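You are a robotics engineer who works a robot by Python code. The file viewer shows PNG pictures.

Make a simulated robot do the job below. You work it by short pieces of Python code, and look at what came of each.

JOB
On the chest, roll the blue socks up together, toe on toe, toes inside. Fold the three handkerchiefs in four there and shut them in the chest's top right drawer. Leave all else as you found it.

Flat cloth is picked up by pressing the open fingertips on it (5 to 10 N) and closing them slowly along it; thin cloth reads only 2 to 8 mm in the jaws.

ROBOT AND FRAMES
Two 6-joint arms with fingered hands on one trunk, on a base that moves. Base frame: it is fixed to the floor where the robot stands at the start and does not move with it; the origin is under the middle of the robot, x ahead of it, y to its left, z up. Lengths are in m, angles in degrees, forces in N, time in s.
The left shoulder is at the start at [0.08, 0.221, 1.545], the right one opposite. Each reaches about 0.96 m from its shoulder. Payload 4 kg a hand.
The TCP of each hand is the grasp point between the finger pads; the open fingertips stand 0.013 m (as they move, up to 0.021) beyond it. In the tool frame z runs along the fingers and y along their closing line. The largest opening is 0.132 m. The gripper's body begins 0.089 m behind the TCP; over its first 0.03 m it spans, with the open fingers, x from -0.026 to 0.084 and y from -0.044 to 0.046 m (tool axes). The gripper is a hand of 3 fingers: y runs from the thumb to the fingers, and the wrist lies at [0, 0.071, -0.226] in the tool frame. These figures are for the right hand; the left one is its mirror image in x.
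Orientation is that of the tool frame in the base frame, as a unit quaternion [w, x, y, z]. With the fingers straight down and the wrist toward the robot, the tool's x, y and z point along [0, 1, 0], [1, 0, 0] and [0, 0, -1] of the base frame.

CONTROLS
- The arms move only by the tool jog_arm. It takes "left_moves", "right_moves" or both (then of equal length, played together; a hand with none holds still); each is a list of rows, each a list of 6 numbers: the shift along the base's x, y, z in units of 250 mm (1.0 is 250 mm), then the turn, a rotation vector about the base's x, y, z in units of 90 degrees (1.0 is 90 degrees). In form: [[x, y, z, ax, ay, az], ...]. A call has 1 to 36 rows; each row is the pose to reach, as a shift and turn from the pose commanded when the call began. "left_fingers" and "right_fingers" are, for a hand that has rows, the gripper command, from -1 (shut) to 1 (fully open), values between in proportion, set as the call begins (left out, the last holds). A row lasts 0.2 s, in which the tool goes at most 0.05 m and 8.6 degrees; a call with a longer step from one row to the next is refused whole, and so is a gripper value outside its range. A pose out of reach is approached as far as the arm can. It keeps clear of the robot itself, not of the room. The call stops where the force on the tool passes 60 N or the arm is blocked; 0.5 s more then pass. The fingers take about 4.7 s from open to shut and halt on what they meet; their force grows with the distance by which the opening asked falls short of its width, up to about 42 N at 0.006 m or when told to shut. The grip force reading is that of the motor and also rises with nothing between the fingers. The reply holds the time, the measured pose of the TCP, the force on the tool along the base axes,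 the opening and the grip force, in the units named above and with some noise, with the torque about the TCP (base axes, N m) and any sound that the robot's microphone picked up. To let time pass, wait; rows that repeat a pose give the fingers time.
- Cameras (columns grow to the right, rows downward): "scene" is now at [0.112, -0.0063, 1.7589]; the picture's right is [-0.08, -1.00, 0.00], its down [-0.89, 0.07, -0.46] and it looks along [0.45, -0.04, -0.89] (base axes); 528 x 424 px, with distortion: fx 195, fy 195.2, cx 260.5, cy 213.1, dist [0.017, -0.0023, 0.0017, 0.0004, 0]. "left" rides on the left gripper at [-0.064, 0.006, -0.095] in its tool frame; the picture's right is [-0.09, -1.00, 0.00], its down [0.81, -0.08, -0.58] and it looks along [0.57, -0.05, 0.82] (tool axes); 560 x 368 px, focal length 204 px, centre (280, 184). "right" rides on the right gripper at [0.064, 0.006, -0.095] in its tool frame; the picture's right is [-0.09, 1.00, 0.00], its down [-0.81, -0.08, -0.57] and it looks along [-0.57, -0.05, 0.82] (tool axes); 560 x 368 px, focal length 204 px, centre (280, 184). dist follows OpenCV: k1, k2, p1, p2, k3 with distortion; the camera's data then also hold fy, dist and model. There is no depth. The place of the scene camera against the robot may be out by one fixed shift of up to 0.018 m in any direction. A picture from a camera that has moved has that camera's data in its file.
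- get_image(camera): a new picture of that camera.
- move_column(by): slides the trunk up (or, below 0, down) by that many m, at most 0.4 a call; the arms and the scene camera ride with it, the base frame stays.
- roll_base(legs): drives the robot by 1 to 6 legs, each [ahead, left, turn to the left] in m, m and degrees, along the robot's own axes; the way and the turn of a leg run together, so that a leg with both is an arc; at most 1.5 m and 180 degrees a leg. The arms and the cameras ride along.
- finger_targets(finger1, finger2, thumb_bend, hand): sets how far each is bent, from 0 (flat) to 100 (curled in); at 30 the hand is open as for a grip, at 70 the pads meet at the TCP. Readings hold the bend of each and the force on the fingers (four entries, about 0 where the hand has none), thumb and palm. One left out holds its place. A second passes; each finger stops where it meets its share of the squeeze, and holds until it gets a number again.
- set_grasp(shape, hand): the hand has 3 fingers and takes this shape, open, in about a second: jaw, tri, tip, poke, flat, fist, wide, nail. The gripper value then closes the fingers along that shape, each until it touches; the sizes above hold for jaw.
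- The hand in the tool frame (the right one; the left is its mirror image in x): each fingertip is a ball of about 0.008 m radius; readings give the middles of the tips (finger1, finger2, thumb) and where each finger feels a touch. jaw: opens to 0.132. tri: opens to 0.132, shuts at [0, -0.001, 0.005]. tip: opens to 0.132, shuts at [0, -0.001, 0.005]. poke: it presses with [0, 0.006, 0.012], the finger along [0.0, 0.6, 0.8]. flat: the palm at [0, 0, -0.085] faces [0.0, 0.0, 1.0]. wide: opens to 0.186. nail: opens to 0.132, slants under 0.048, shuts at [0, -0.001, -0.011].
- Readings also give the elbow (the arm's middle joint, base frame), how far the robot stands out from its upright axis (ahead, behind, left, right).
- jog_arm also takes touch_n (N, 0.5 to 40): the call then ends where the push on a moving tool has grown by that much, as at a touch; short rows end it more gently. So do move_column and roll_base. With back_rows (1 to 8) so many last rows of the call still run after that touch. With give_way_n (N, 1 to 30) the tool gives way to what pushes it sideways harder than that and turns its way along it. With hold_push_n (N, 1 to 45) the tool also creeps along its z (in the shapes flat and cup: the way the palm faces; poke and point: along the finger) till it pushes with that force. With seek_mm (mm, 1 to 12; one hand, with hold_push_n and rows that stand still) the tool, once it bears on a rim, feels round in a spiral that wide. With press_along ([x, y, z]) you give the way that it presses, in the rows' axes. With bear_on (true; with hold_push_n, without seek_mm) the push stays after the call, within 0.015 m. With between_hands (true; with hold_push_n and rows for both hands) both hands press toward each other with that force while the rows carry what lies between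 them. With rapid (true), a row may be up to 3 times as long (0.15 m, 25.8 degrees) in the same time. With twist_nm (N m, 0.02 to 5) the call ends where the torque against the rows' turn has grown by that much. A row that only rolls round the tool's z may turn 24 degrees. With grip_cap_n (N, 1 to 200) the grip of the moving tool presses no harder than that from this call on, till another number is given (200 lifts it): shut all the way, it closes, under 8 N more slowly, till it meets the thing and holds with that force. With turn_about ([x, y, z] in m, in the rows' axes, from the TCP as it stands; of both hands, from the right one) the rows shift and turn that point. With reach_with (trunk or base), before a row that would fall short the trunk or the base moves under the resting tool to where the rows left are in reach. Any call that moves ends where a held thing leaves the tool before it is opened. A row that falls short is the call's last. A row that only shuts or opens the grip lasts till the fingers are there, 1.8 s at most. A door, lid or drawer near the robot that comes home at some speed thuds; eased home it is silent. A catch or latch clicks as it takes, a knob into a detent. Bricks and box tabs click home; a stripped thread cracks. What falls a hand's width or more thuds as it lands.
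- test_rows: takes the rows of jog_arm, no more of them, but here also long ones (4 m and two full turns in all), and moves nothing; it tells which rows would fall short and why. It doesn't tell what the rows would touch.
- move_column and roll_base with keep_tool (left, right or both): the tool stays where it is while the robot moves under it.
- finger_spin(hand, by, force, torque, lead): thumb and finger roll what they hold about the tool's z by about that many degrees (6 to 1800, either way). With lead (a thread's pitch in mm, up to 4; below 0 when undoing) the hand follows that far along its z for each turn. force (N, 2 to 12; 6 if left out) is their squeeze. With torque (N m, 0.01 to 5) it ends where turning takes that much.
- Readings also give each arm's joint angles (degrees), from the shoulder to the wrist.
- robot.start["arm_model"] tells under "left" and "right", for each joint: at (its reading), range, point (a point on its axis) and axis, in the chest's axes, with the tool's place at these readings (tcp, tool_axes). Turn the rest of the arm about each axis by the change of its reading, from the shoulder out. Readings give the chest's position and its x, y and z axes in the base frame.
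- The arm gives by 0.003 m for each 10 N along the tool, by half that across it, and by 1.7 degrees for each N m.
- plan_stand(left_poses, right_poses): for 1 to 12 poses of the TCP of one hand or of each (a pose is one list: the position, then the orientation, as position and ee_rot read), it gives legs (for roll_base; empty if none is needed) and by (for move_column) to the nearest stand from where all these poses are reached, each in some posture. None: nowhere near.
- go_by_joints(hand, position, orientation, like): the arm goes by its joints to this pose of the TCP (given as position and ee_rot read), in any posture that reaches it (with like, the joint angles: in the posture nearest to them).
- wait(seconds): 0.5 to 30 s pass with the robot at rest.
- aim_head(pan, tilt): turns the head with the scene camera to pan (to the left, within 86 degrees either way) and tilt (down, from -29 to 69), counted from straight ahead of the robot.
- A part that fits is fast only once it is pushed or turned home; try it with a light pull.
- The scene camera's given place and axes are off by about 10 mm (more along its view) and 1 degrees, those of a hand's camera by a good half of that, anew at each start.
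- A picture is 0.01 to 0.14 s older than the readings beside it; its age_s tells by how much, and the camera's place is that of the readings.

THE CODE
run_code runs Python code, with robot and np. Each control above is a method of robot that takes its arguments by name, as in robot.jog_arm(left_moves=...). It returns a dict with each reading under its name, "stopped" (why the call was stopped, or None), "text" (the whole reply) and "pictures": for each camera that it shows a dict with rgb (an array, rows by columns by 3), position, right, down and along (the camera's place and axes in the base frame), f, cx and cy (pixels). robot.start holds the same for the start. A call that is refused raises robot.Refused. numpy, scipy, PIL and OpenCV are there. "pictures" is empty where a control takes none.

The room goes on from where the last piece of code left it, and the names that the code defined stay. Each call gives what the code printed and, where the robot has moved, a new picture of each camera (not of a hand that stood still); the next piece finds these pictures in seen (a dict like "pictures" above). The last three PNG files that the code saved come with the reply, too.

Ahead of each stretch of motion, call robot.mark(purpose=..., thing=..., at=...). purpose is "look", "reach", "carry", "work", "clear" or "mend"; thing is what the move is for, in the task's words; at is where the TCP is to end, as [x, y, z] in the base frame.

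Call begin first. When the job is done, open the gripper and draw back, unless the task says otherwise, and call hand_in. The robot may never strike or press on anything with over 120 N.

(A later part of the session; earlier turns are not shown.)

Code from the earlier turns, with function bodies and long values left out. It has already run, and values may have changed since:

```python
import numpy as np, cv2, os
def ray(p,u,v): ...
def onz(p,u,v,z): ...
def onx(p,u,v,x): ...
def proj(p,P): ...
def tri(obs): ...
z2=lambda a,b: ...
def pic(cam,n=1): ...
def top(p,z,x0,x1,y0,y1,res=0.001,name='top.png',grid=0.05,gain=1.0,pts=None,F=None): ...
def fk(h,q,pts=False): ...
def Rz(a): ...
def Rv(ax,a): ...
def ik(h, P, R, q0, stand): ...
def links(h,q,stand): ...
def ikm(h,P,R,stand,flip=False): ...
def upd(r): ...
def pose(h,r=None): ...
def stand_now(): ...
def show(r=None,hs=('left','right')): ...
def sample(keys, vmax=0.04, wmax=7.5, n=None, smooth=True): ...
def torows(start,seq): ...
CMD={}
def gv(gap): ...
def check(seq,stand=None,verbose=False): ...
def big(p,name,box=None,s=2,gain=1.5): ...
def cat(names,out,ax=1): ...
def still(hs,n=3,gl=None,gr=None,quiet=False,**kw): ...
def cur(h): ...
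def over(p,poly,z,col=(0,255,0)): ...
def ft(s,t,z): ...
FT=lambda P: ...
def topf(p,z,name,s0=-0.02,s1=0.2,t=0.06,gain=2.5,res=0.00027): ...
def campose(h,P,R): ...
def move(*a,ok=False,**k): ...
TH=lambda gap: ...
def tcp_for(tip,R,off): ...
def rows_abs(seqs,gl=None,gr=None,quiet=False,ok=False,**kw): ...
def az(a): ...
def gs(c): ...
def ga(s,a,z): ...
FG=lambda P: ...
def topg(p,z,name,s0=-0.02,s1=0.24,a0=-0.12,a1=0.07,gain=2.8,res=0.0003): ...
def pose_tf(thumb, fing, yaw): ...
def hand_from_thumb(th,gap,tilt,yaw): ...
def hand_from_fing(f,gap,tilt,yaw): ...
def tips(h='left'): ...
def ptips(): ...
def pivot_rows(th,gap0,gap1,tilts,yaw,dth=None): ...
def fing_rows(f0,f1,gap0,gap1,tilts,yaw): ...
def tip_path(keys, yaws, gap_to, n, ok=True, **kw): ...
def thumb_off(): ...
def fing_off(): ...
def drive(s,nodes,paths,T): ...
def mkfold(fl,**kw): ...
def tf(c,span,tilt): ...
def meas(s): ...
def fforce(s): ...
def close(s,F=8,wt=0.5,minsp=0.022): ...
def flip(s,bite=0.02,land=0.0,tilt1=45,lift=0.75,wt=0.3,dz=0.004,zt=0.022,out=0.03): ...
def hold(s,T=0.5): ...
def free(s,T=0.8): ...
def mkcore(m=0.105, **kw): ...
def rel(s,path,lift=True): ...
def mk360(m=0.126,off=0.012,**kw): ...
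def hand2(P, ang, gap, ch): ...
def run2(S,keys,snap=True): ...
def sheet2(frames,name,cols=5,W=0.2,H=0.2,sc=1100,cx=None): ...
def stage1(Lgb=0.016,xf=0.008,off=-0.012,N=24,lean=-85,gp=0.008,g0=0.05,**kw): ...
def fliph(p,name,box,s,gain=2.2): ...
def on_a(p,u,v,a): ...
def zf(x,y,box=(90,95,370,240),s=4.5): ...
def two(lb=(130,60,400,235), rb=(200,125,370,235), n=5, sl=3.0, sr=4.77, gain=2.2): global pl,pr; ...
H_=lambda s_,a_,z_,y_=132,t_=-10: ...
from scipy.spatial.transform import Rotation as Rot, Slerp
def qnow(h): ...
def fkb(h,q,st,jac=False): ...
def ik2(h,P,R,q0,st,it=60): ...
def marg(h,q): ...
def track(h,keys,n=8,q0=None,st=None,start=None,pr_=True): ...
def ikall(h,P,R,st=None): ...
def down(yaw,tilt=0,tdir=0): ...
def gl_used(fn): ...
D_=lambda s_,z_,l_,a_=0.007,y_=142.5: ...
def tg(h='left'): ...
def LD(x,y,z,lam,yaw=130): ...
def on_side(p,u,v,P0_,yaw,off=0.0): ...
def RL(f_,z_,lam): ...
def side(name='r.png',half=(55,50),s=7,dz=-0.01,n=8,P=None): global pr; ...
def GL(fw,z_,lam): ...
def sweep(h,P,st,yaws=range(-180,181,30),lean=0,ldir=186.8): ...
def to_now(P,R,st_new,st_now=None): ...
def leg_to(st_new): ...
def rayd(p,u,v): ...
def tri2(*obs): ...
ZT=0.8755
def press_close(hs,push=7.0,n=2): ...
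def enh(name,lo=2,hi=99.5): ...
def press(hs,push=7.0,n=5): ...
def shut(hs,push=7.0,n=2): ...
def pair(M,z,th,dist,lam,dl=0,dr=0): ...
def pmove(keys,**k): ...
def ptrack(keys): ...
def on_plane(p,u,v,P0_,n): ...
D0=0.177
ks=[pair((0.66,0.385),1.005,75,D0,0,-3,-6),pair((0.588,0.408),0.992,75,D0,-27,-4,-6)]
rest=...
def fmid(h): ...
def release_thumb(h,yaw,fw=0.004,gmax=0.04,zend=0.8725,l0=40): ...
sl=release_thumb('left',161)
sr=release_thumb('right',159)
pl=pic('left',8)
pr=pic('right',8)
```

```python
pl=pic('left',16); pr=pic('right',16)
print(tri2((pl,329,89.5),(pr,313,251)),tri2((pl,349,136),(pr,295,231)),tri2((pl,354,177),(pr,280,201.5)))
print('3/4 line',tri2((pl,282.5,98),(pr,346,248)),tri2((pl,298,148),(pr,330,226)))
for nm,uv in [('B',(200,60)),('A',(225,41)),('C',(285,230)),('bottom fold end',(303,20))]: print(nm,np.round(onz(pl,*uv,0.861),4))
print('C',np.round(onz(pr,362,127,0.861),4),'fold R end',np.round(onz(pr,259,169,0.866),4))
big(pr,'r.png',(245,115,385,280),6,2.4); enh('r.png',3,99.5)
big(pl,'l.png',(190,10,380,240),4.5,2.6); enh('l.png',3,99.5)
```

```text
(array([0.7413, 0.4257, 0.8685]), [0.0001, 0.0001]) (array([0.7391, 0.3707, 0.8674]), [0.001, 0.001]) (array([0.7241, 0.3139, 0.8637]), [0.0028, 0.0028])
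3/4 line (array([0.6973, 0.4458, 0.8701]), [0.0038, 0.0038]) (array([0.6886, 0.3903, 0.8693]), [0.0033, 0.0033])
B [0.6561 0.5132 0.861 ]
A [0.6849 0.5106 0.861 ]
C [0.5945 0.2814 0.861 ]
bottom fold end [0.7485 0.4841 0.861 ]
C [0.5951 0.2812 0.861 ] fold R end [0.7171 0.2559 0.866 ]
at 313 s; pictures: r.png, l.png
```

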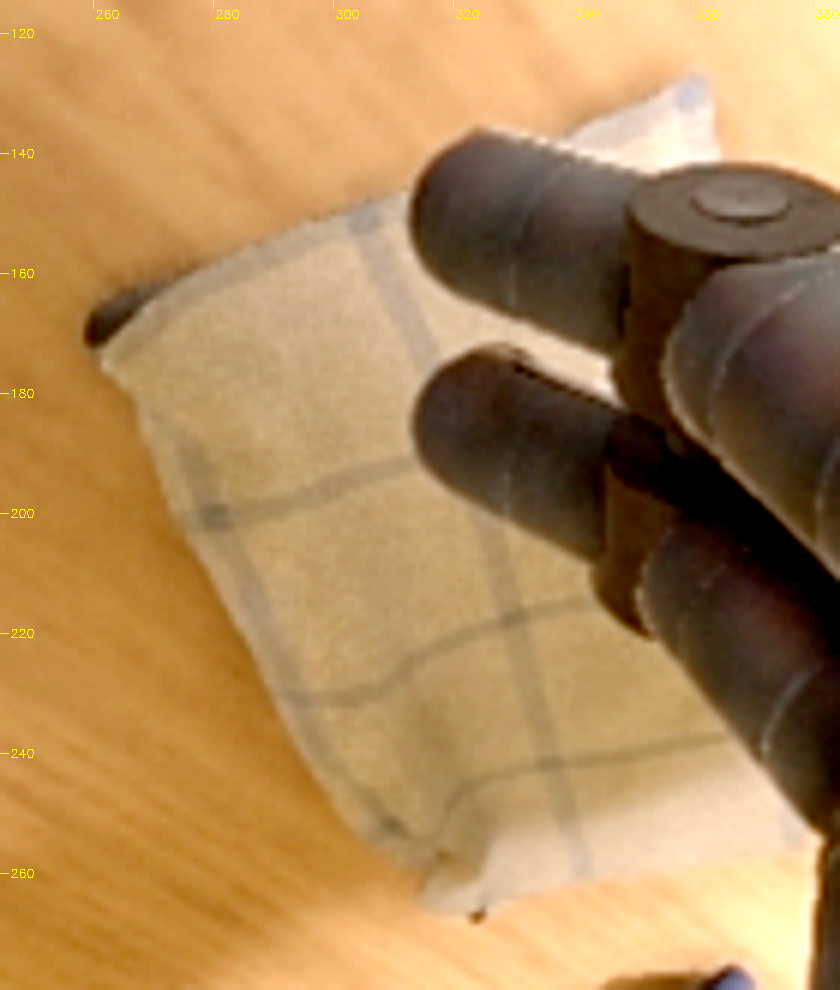

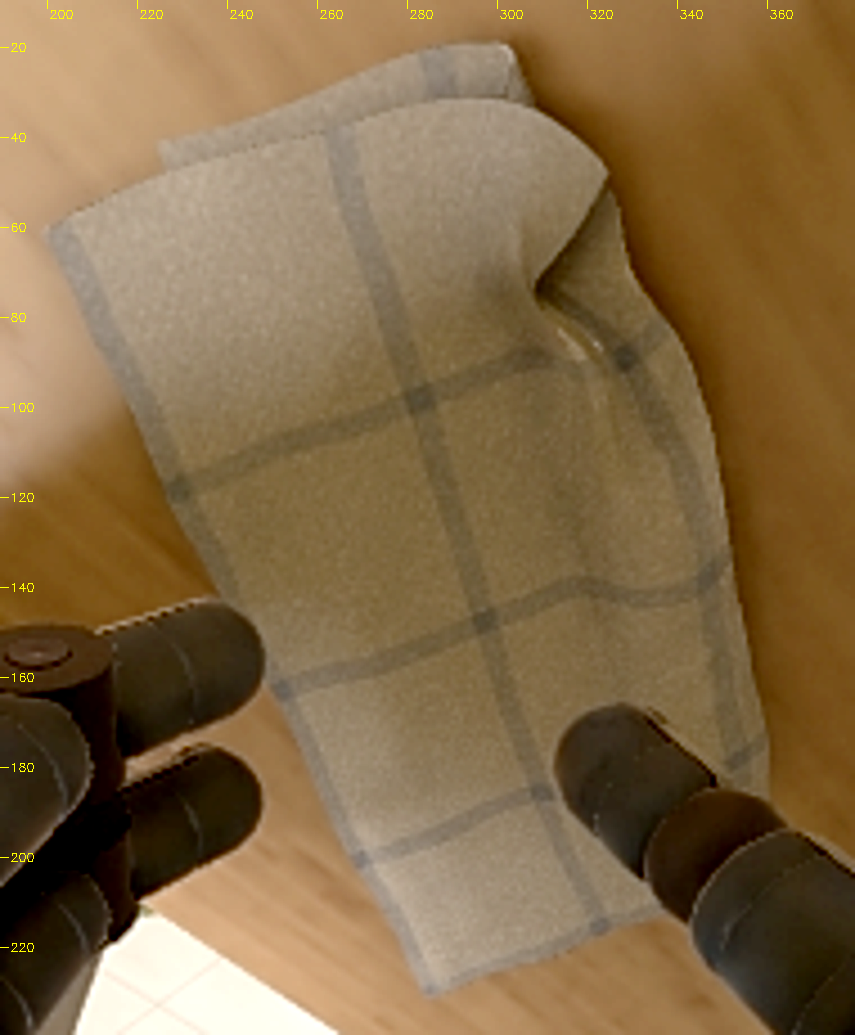

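```python
Pl=np.array([0.6845,0.3775,ZT+0.001])
ks=[(Pl+[0,0.02,0.06],down(100)),(Pl+[0,0,0.02],down(76)),(Pl+[0,0,0.002],down(75))]
track('left',ks)
robot.mark(purpose='reach',thing='middle of the halved white handkerchief',at=list(map(float,Pl)))
move(ks[:2],gl=0.042,vmax=0.02,wmax=8)
pl=pic('left',6); top(pl,0.864,0.56,0.80,0.22,0.56,0.0005,'t.png',0.02,2.8); print(np.round(tips('left'),4))
```

```text
left [0.684 0.398 0.936] [ -8  12  93  39 -94 108] err 0.000 dq 5 margin 21 elbow [0.33 0.48 1.11] wrist [0.67 0.47 1.16]
   left [0.684 0.378 0.896] [ -11   16   81   40 -102   86] err 0.000 dq 3 margin 13 elbow [0.36 0.47 1.12] wrist [0.7  0.45 1.12]
   left [0.684 0.378 0.878] [ -11   16   77   40 -100   84] err 0.000 dq 0 margin 14 elbow [0.36 0.47 1.12] wrist [0.7  0.45 1.1 ]
t 314.8 stopped None stand [0.1718, 0.2496, 7.0] 1.4703
  left [0.6837 0.3774 0.8955] yaw 76 z [-0.01  0.   -1.  ] F [-0.5, -0.1, 0.0] gap 0.0414 gf 0.1 ff [0.0, 0.0, 0.0, 0.0, 0.0, 0.1] q [-11.0, 15.4, 0.0, 81.6, 40.0, -101.7, 87.2]
[[0.7023 0.4036 0.8904]
 [0.6786 0.4092 0.8908]
 [0.6763 0.3488 0.8913]]
at 315 s; pictures: scene, left, t.png
```

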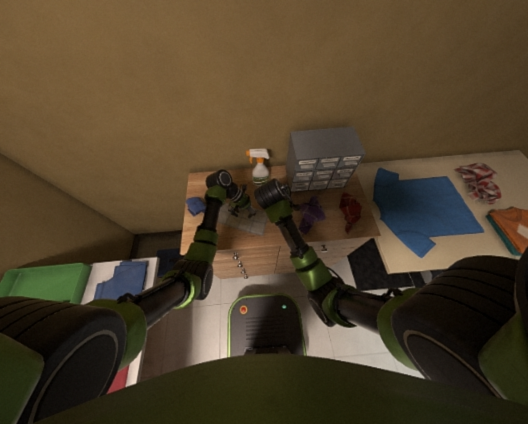

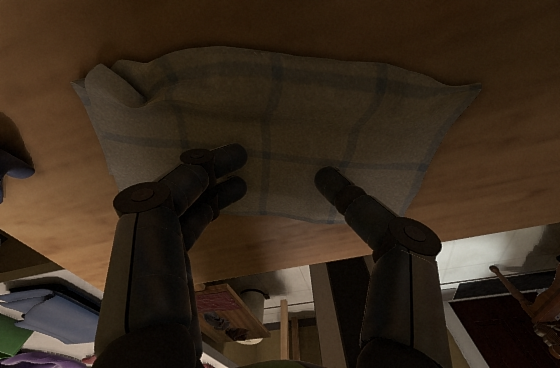

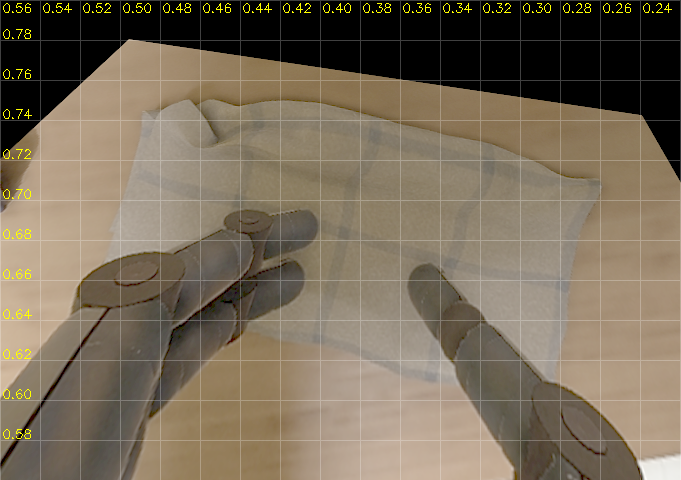

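```python
Pl=np.array([0.686,0.379,ZT+0.001])
move([(Pl+[0,0,0.001],down(75))],vmax=0.012,quiet=True)
press(['left'],7,n=4)
robot.mark(purpose='work',thing='white handkerchief: second fold',at=list(map(float,Pl)))
shut(['left'],7)
pl=pic('left',6); pr=pic('right',6)
big(pl,'l0.png',(110,20,450,260),3,2.6)
P_=pose('left')[0]; CMD.clear()
move([(P_+[0,0,0.04],down(75))],vmax=0.012)
pl=pic('left',6); pr=pic('right',6)
big(pl,'l.png',(110,20,450,260),3,2.6); big(pr,'r.png',(220,100,460,330),4,2.4)
```

```text
pressed {'left': (0.8751, 6.9)}
t 319.7 stopped None stand [0.1718, 0.2496, 7.0] 1.4703
  left [0.686  0.3789 0.875 ] yaw 75 z [-0.  0. -1.] F [0.1, 0.1, 5.0] gap 0.0 gf 20.3 ff [0.0, 0.0, 0.0, 0.1, 0.1, 0.0] q [-10.8, 16.1, 0.0, 77.1, 39.6, -99.7, 83.6]
t 321.0 stopped None stand [0.1717, 0.2496, 7.0] 1.4703
  left [0.6845 0.3793 0.9132] yaw 75 z [ 0.    0.01 -1.  ] F [-0.4, -0.2, -1.0] gap 0.0 gf 19.5 ff [0.1, 0.0, 0.1, 0.0, 0.1, 0.1] q [-10.8, 15.6, 0.0, 84.2, 40.4, -104.5, 87.7]
at 321 s; pictures: scene, left, l0.png, l.png, r.png
```

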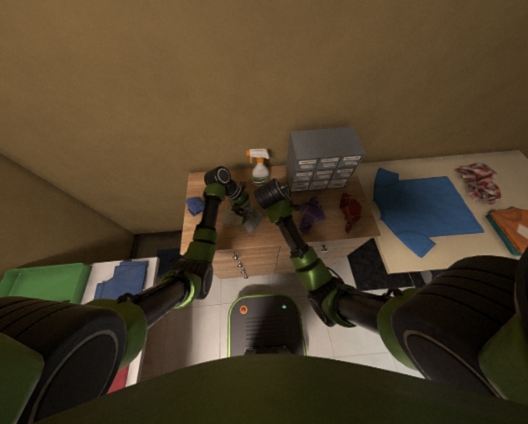

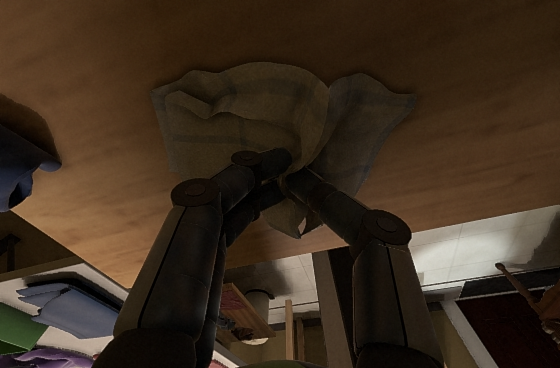

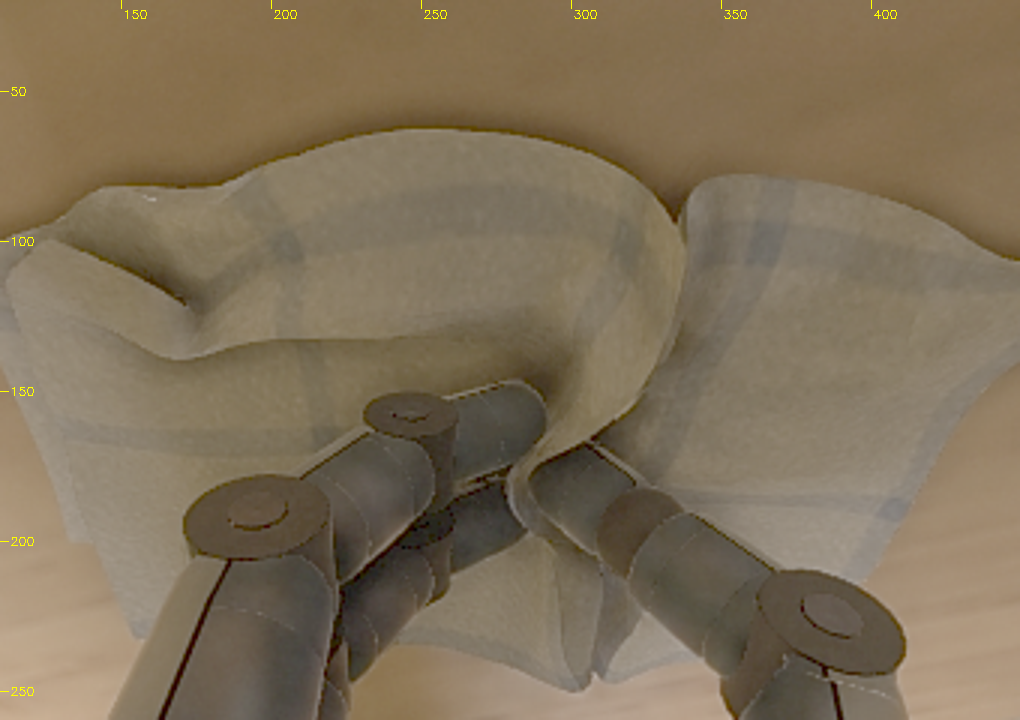

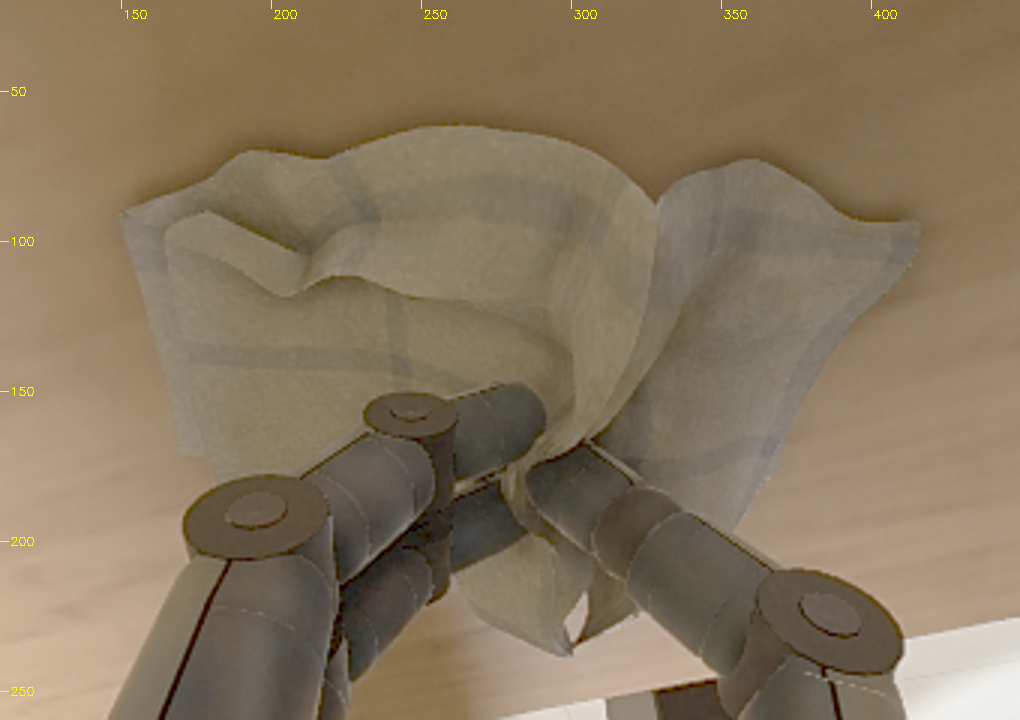

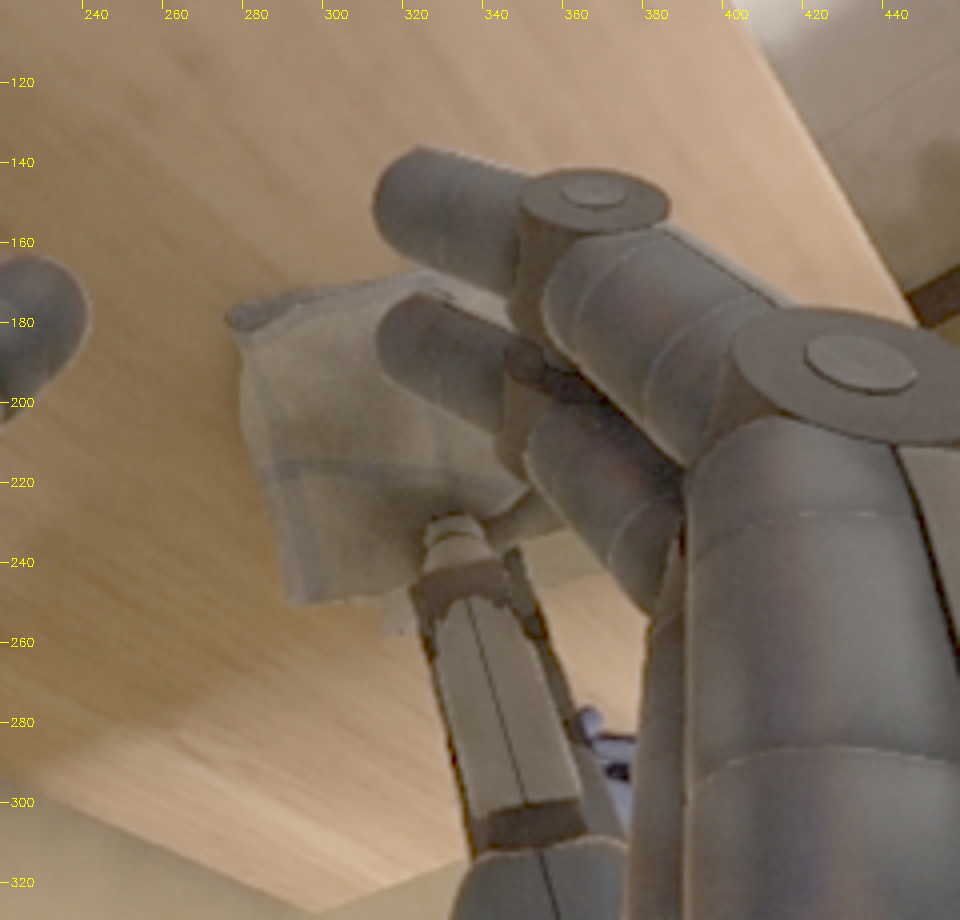

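```python
move([(np.array([0.686,0.375,0.95]),down(80))],[(np.array([0.60,0.17,0.975]),down(150,15,240))],vmax=0.015)
pl=pic('left',6); pr=pic('right',6)
big(pl,'l.png',(150,20,410,260),3.6,2.6); u,v=proj(pr,[0.686,0.375,0.9])[0]; big(pr,'r.png',(int(u-70),int(v-60),int(u+70),int(v+60)),7,2.4)
```

```text
t 323.1 stopped None stand [0.1718, 0.2496, 7.0] 1.4703
  left [0.6868 0.3746 0.9501] yaw 80 z [-0. -0. -1.] F [-0.4, 0.0, -0.3] gap 0.0 gf 20.0 ff [0.0, 0.0, 0.1, 0.0, 0.0, 0.1] q [-11.0, 15.9, 0.0, 89.8, 41.8, -106.0, 95.6]
  right [0.6001 0.1697 0.9753] yaw 150 z [ 0.13  0.22 -0.97] F [0.4, 0.1, 0.3] gap 0.0398 gf 0.0 ff [0.1, 0.0, 0.0, 0.0, 0.0, 0.0] q [-19.1, -16.6, 0.0, 128.7, -25.7, -77.9, -120.7]
at 323 s; pictures: scene, right, left, l.png, r.png
```

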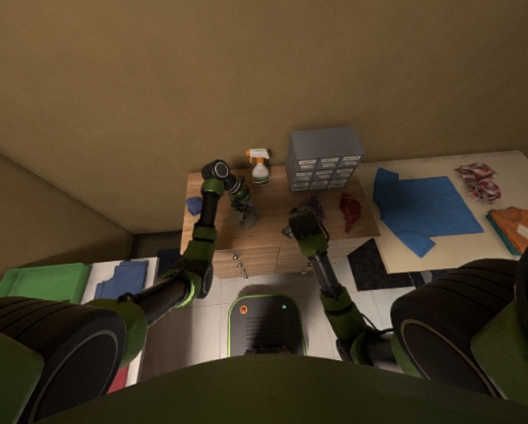

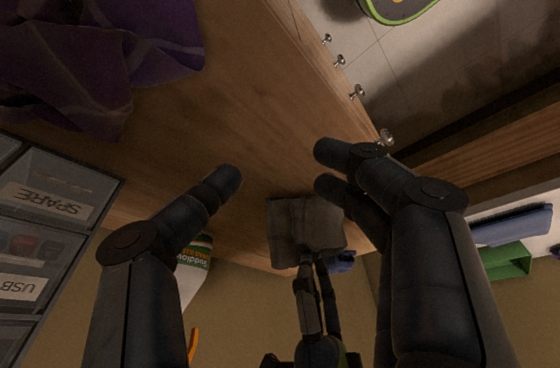

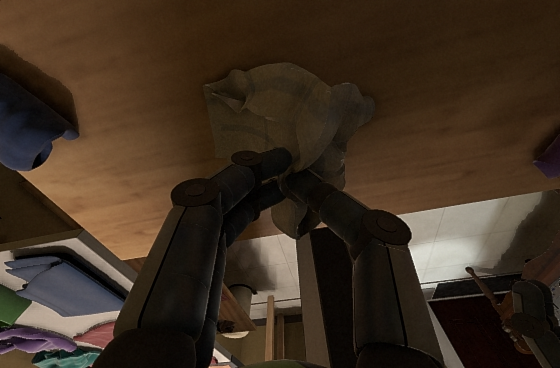

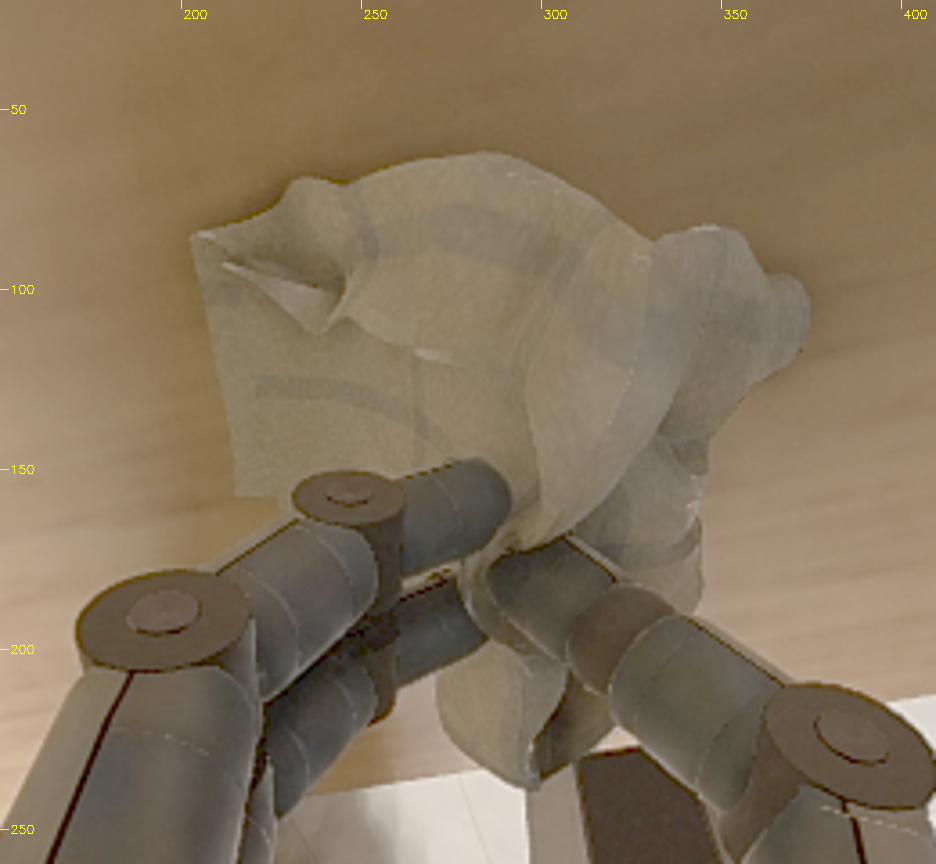

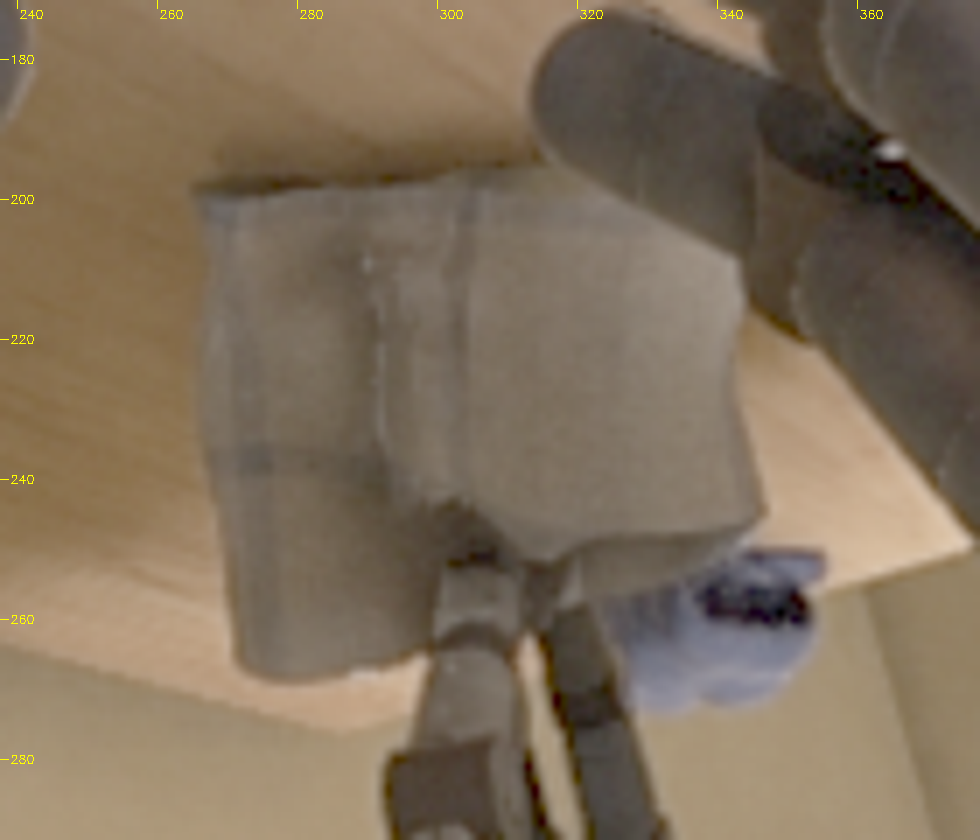

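```python
print(onz(pl,215,157,0.861),onz(pl,203,85,0.861))
def one(x,y,z,yaw,lam): return (np.array([x,y,z]),down(yaw,abs(lam),yaw if lam>=0 else yaw+180))
ks=[one(0.69,0.36,0.99,88,6),one(0.712,0.285,1.0,103,26)]
rest=[one(0.706,0.31,0.962,103,34),one(0.695,0.357,0.918,103,40),one(0.684,0.405,0.884,103,43)]
track('left',ks+rest)
move(ks,vmax=0.016,wmax=5)
pl=pic('left',6); pr=pic('right',6)
big(pl,'l.png',(150,20,410,260),3.6,2.6); u,v=proj(pr,[0.712,0.285,0.94])[0]; fliph(pr,'r.png',(int(u-80),int(v-80),int(u+80),int(v+80)),6,2.4)
```

```text
[0.6597 0.4434 0.861 ] [0.7256 0.4354 0.861 ]
   left [0.69 0.36 0.99] [ -10   16   94   48 -104  106] err 0.000 dq 1 margin 10 elbow [0.36 0.47 1.12] wrist [0.69 0.45 1.21]
   left [0.712 0.285 1.   ] [-11  12  94  62 -81 112] err 0.000 dq 3 margin 14 elbow [0.34 0.47 1.11] wrist [0.68 0.44 1.17]
   left [0.706 0.31  0.962] [ -6  10  87  73 -81 100] err 0.000 dq 2 margin 34 elbow [0.32 0.48 1.11] wrist [0.66 0.49 1.11]
   left [0.695 0.357 0.918] [  3   9  77  80 -86  87] err 0.000 dq 2 margin 29 elbow [0.32 0.49 1.11] wrist [0.65 0.55 1.05]
   left [0.684 0.405 0.884] [ 10  11  66  82 -92  77] err 0.000 dq 2 margin 23 elbow [0.33 0.51 1.11] wrist [0.64 0.61 1.  ]
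t 325.5 stopped None stand [0.1718, 0.2496, 7.0] 1.4703
  left [0.7123 0.2842 1.    ] yaw 103 z [ 0.1  -0.43 -0.9 ] F [-0.8, -0.4, -0.7] gap 0.0 gf 19.9 ff [0.0, 0.0, 0.0, 0.0, 0.1, 0.1] q [-11.4, 12.2, 0.0, 94.2, 62.1, -81.4, 112.2]
at 326 s; pictures: scene, left, l.png, r.png
```

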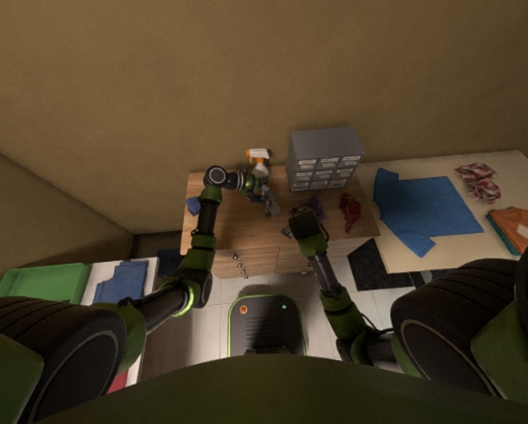

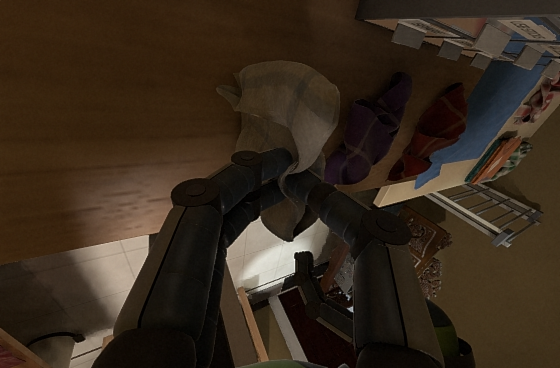

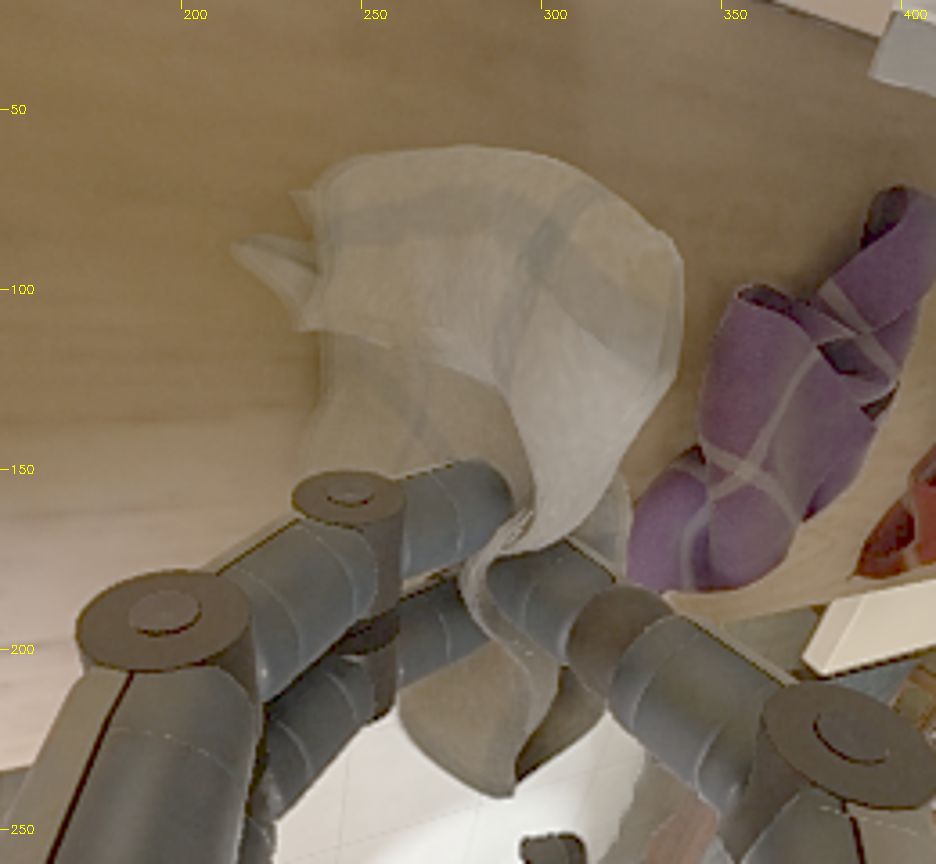

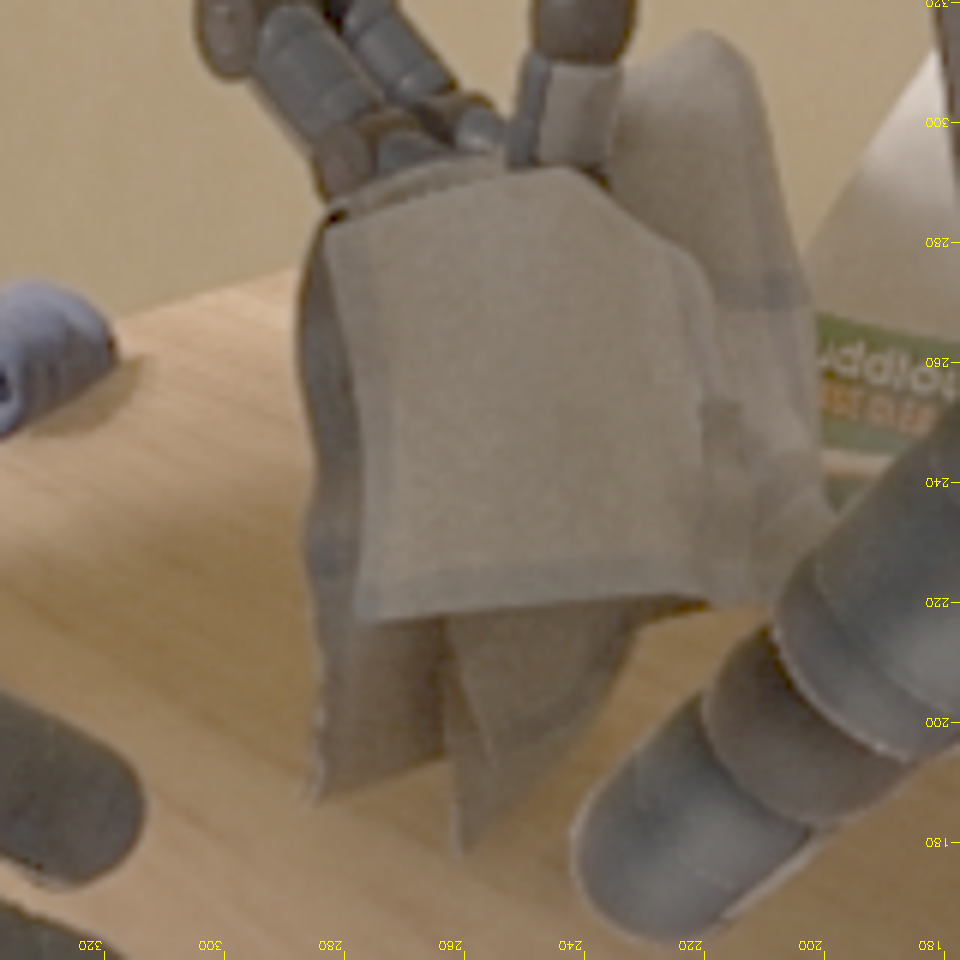

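```python
robot.mark(purpose='work',thing='white handkerchief: lay down the second fold',at=[0.684,0.41,0.884])
rest=[one(0.706,0.313,0.972,103,34),one(0.695,0.36,0.924,103,40),one(0.683,0.412,0.886,103,43)]
move(rest,[(np.array([0.60,0.19,0.975]),down(150,10,240)),(np.array([0.60,0.21,0.975]),down(150,5,240)),(np.array([0.60,0.23,0.975]),down(150))],vmax=0.018,wmax=5)
pl=pic('left',6); pr=pic('right',6)
top(pl,0.863,0.58,0.80,0.26,0.48,0.0004,'a.png',0.02,2.8); top(pr,0.863,0.58,0.80,0.26,0.48,0.0004,'b.png',0.02,2.5); cat(['a.png','b.png'],'t.png')
big(pl,'l.png',(150,20,410,260),3.6,2.6); u,v=proj(pr,[0.69,0.36,0.87])[0]; fliph(pr,'r.png',(int(u-70),int(v-60),int(u+70),int(v+60)),7,2.4)
```

```text
t 329.2 stopped None stand [0.1717, 0.2496, 7.0] 1.4703
  left [0.6833 0.412  0.8864] yaw 103 z [ 0.16 -0.67 -0.73] F [-1.4, -1.0, -1.3] gap 0.0 gf 20.1 ff [0.0, 0.0, 0.0, 0.0, 0.0, 0.0] q [10.9, 10.8, 0.0, 67.7, 82.4, -93.2, 77.5]
  right [0.5992 0.2309 0.9745] yaw 150 z [ 0.  0. -1.] F [-0.2, -0.1, 0.3] gap 0.0398 gf 0.1 ff [0.1, 0.1, 0.0, 0.1, 0.1, 0.0] q [-33.7, -3.0, 0.0, 117.4, -37.7, -97.0, -119.8]
at 329 s; pictures: scene, right, left, t.png, l.png, r.png
```

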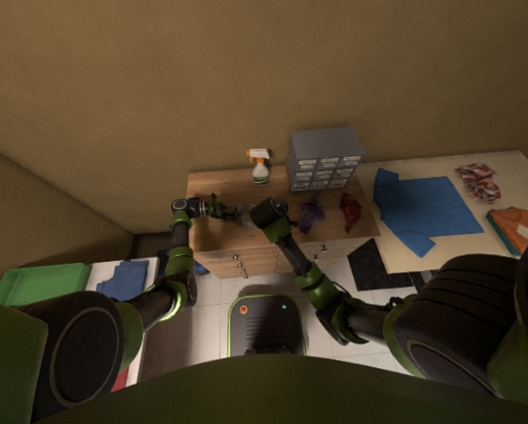

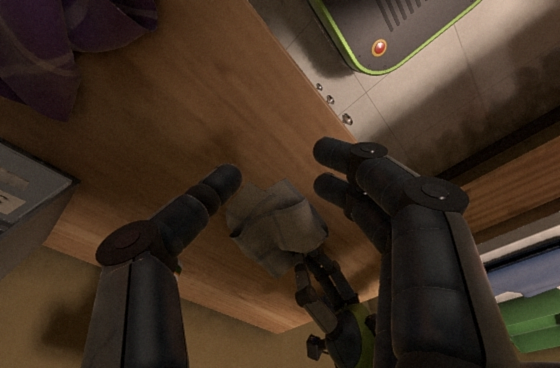

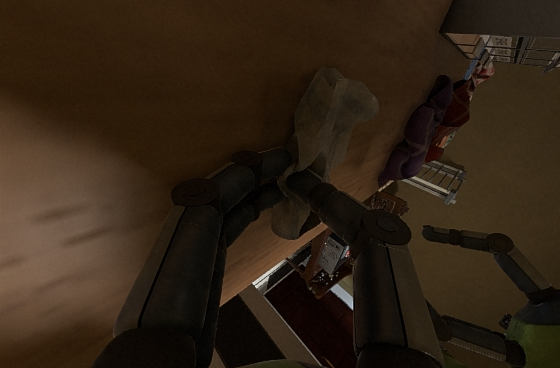

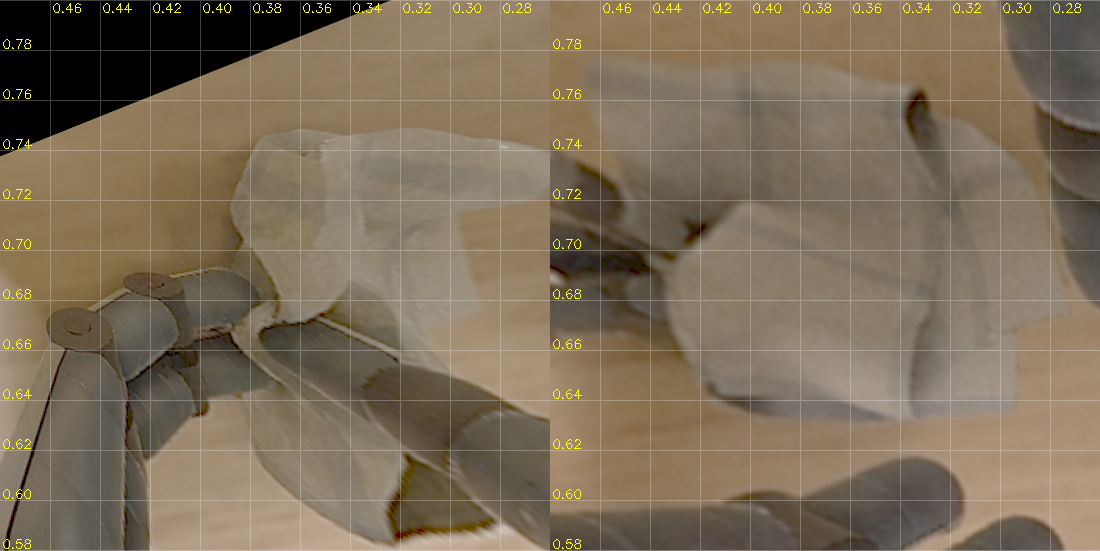

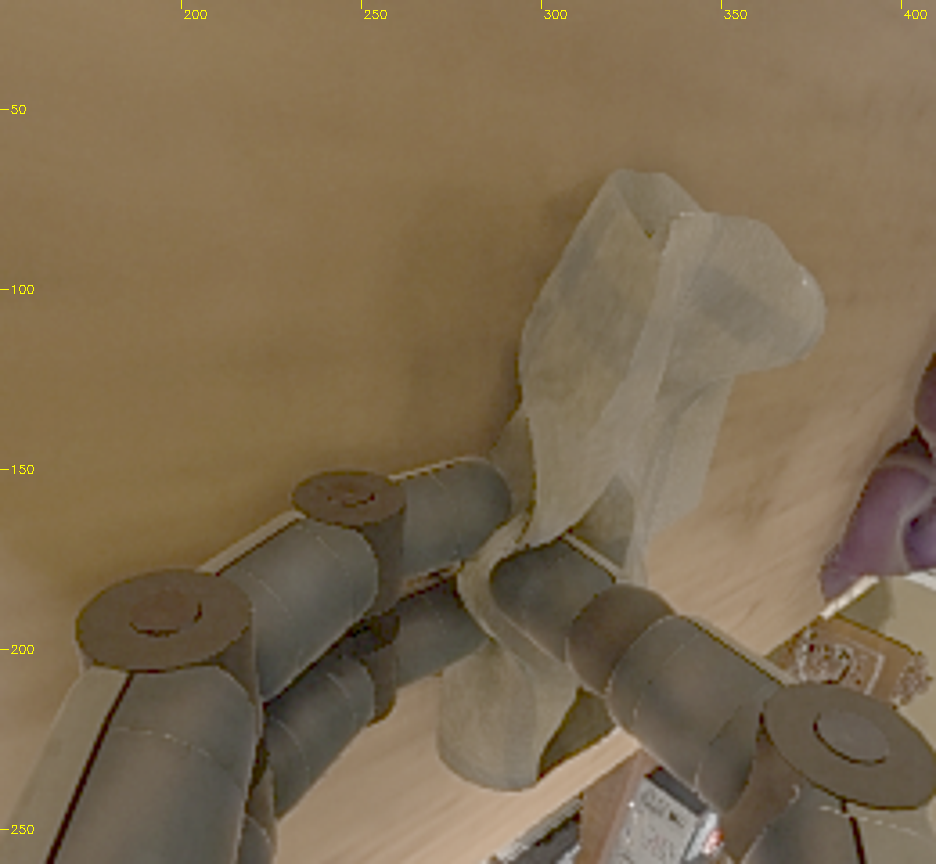

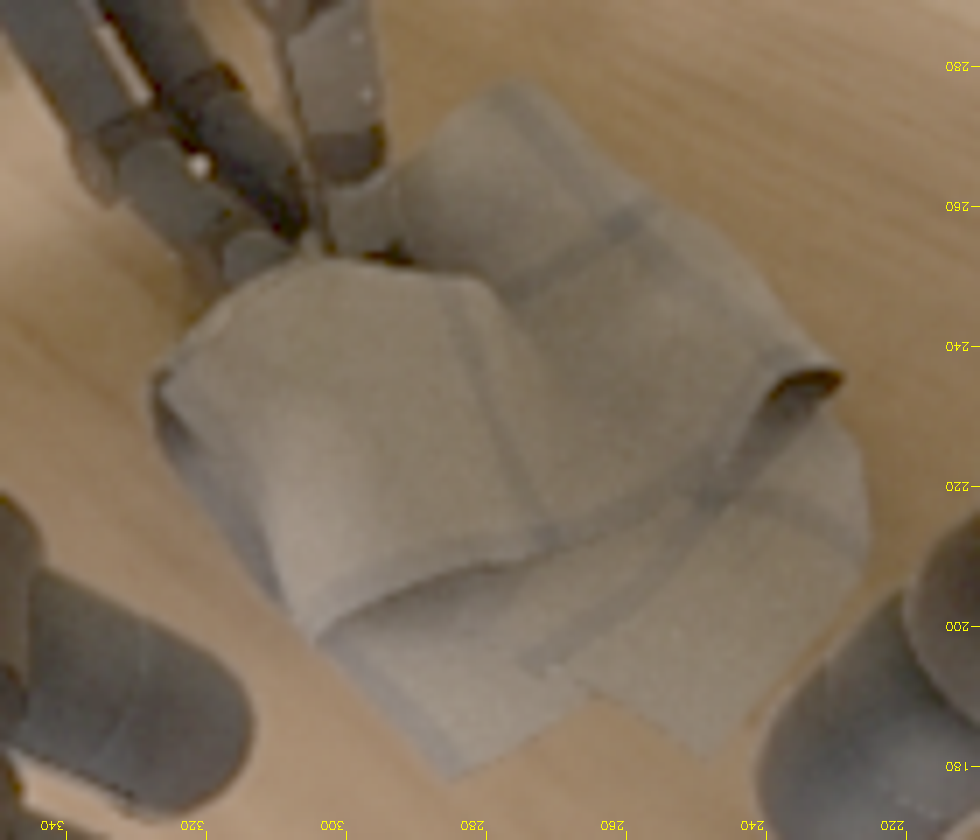

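```python
Pt,Rt=hand_from_thumb(np.array([0.690,0.283,0.8705]),0.04,10,155)
track('right',[(Pt+[-0.01,-0.005,0.04],Rt),(Pt,Rt)])
robot.mark(purpose='mend',thing='white handkerchief: bring the corners together',at=list(map(float,Pt)))
move(None,[(Pt+[-0.008,-0.004,0.035],Rt),(Pt+[0,0,0.002],Rt)],vmax=0.02,quiet=True)
press(['right'],5,n=4)
pr=pic('right',5); big(pr,'r0.png',(120,80,440,320),3,2.4)
CMD.pop('right',None); P_,R_=cur('right')
move(None,[(P_+0.032*az(155),R_)],vmax=0.008,hold_push_n=4)
pr=pic('right',5); big(pr,'r.png',(120,80,440,320),3,2.4)
pl=pic('left',5); big(pl,'l.png',(230,30,430,260),4,2.6)
```

```text
right [0.655 0.29  0.92 ] [ -29    9   95  -26  -89 -122] err 0.000 dq 3 margin 19 elbow [0.35 0.1  1.11] wrist [0.63 0.3  1.15]
   right [0.665 0.295 0.88 ] [ -29   11   86  -26  -82 -119] err 0.000 dq 1 margin 27 elbow [0.36 0.1  1.11] wrist [0.64 0.31 1.11]
pressed {'right': (0.8801, 5.1)}
t 334.1 stopped None stand [0.1717, 0.2496, 7.0] 1.4703
  right [0.6354 0.309  0.8805] yaw 155 z [-0.15  0.07 -0.99] F [0.6, -0.5, 2.0] gap 0.0398 gf 0.1 ff [0.1, 0.0, 0.0, 0.1, 0.0, 0.0] q [-33.3, 8.2, 0.0, 90.0, -27.3, -85.1, -115.2]
at 334 s; pictures: scene, right, r0.png, r.png, l.png
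```

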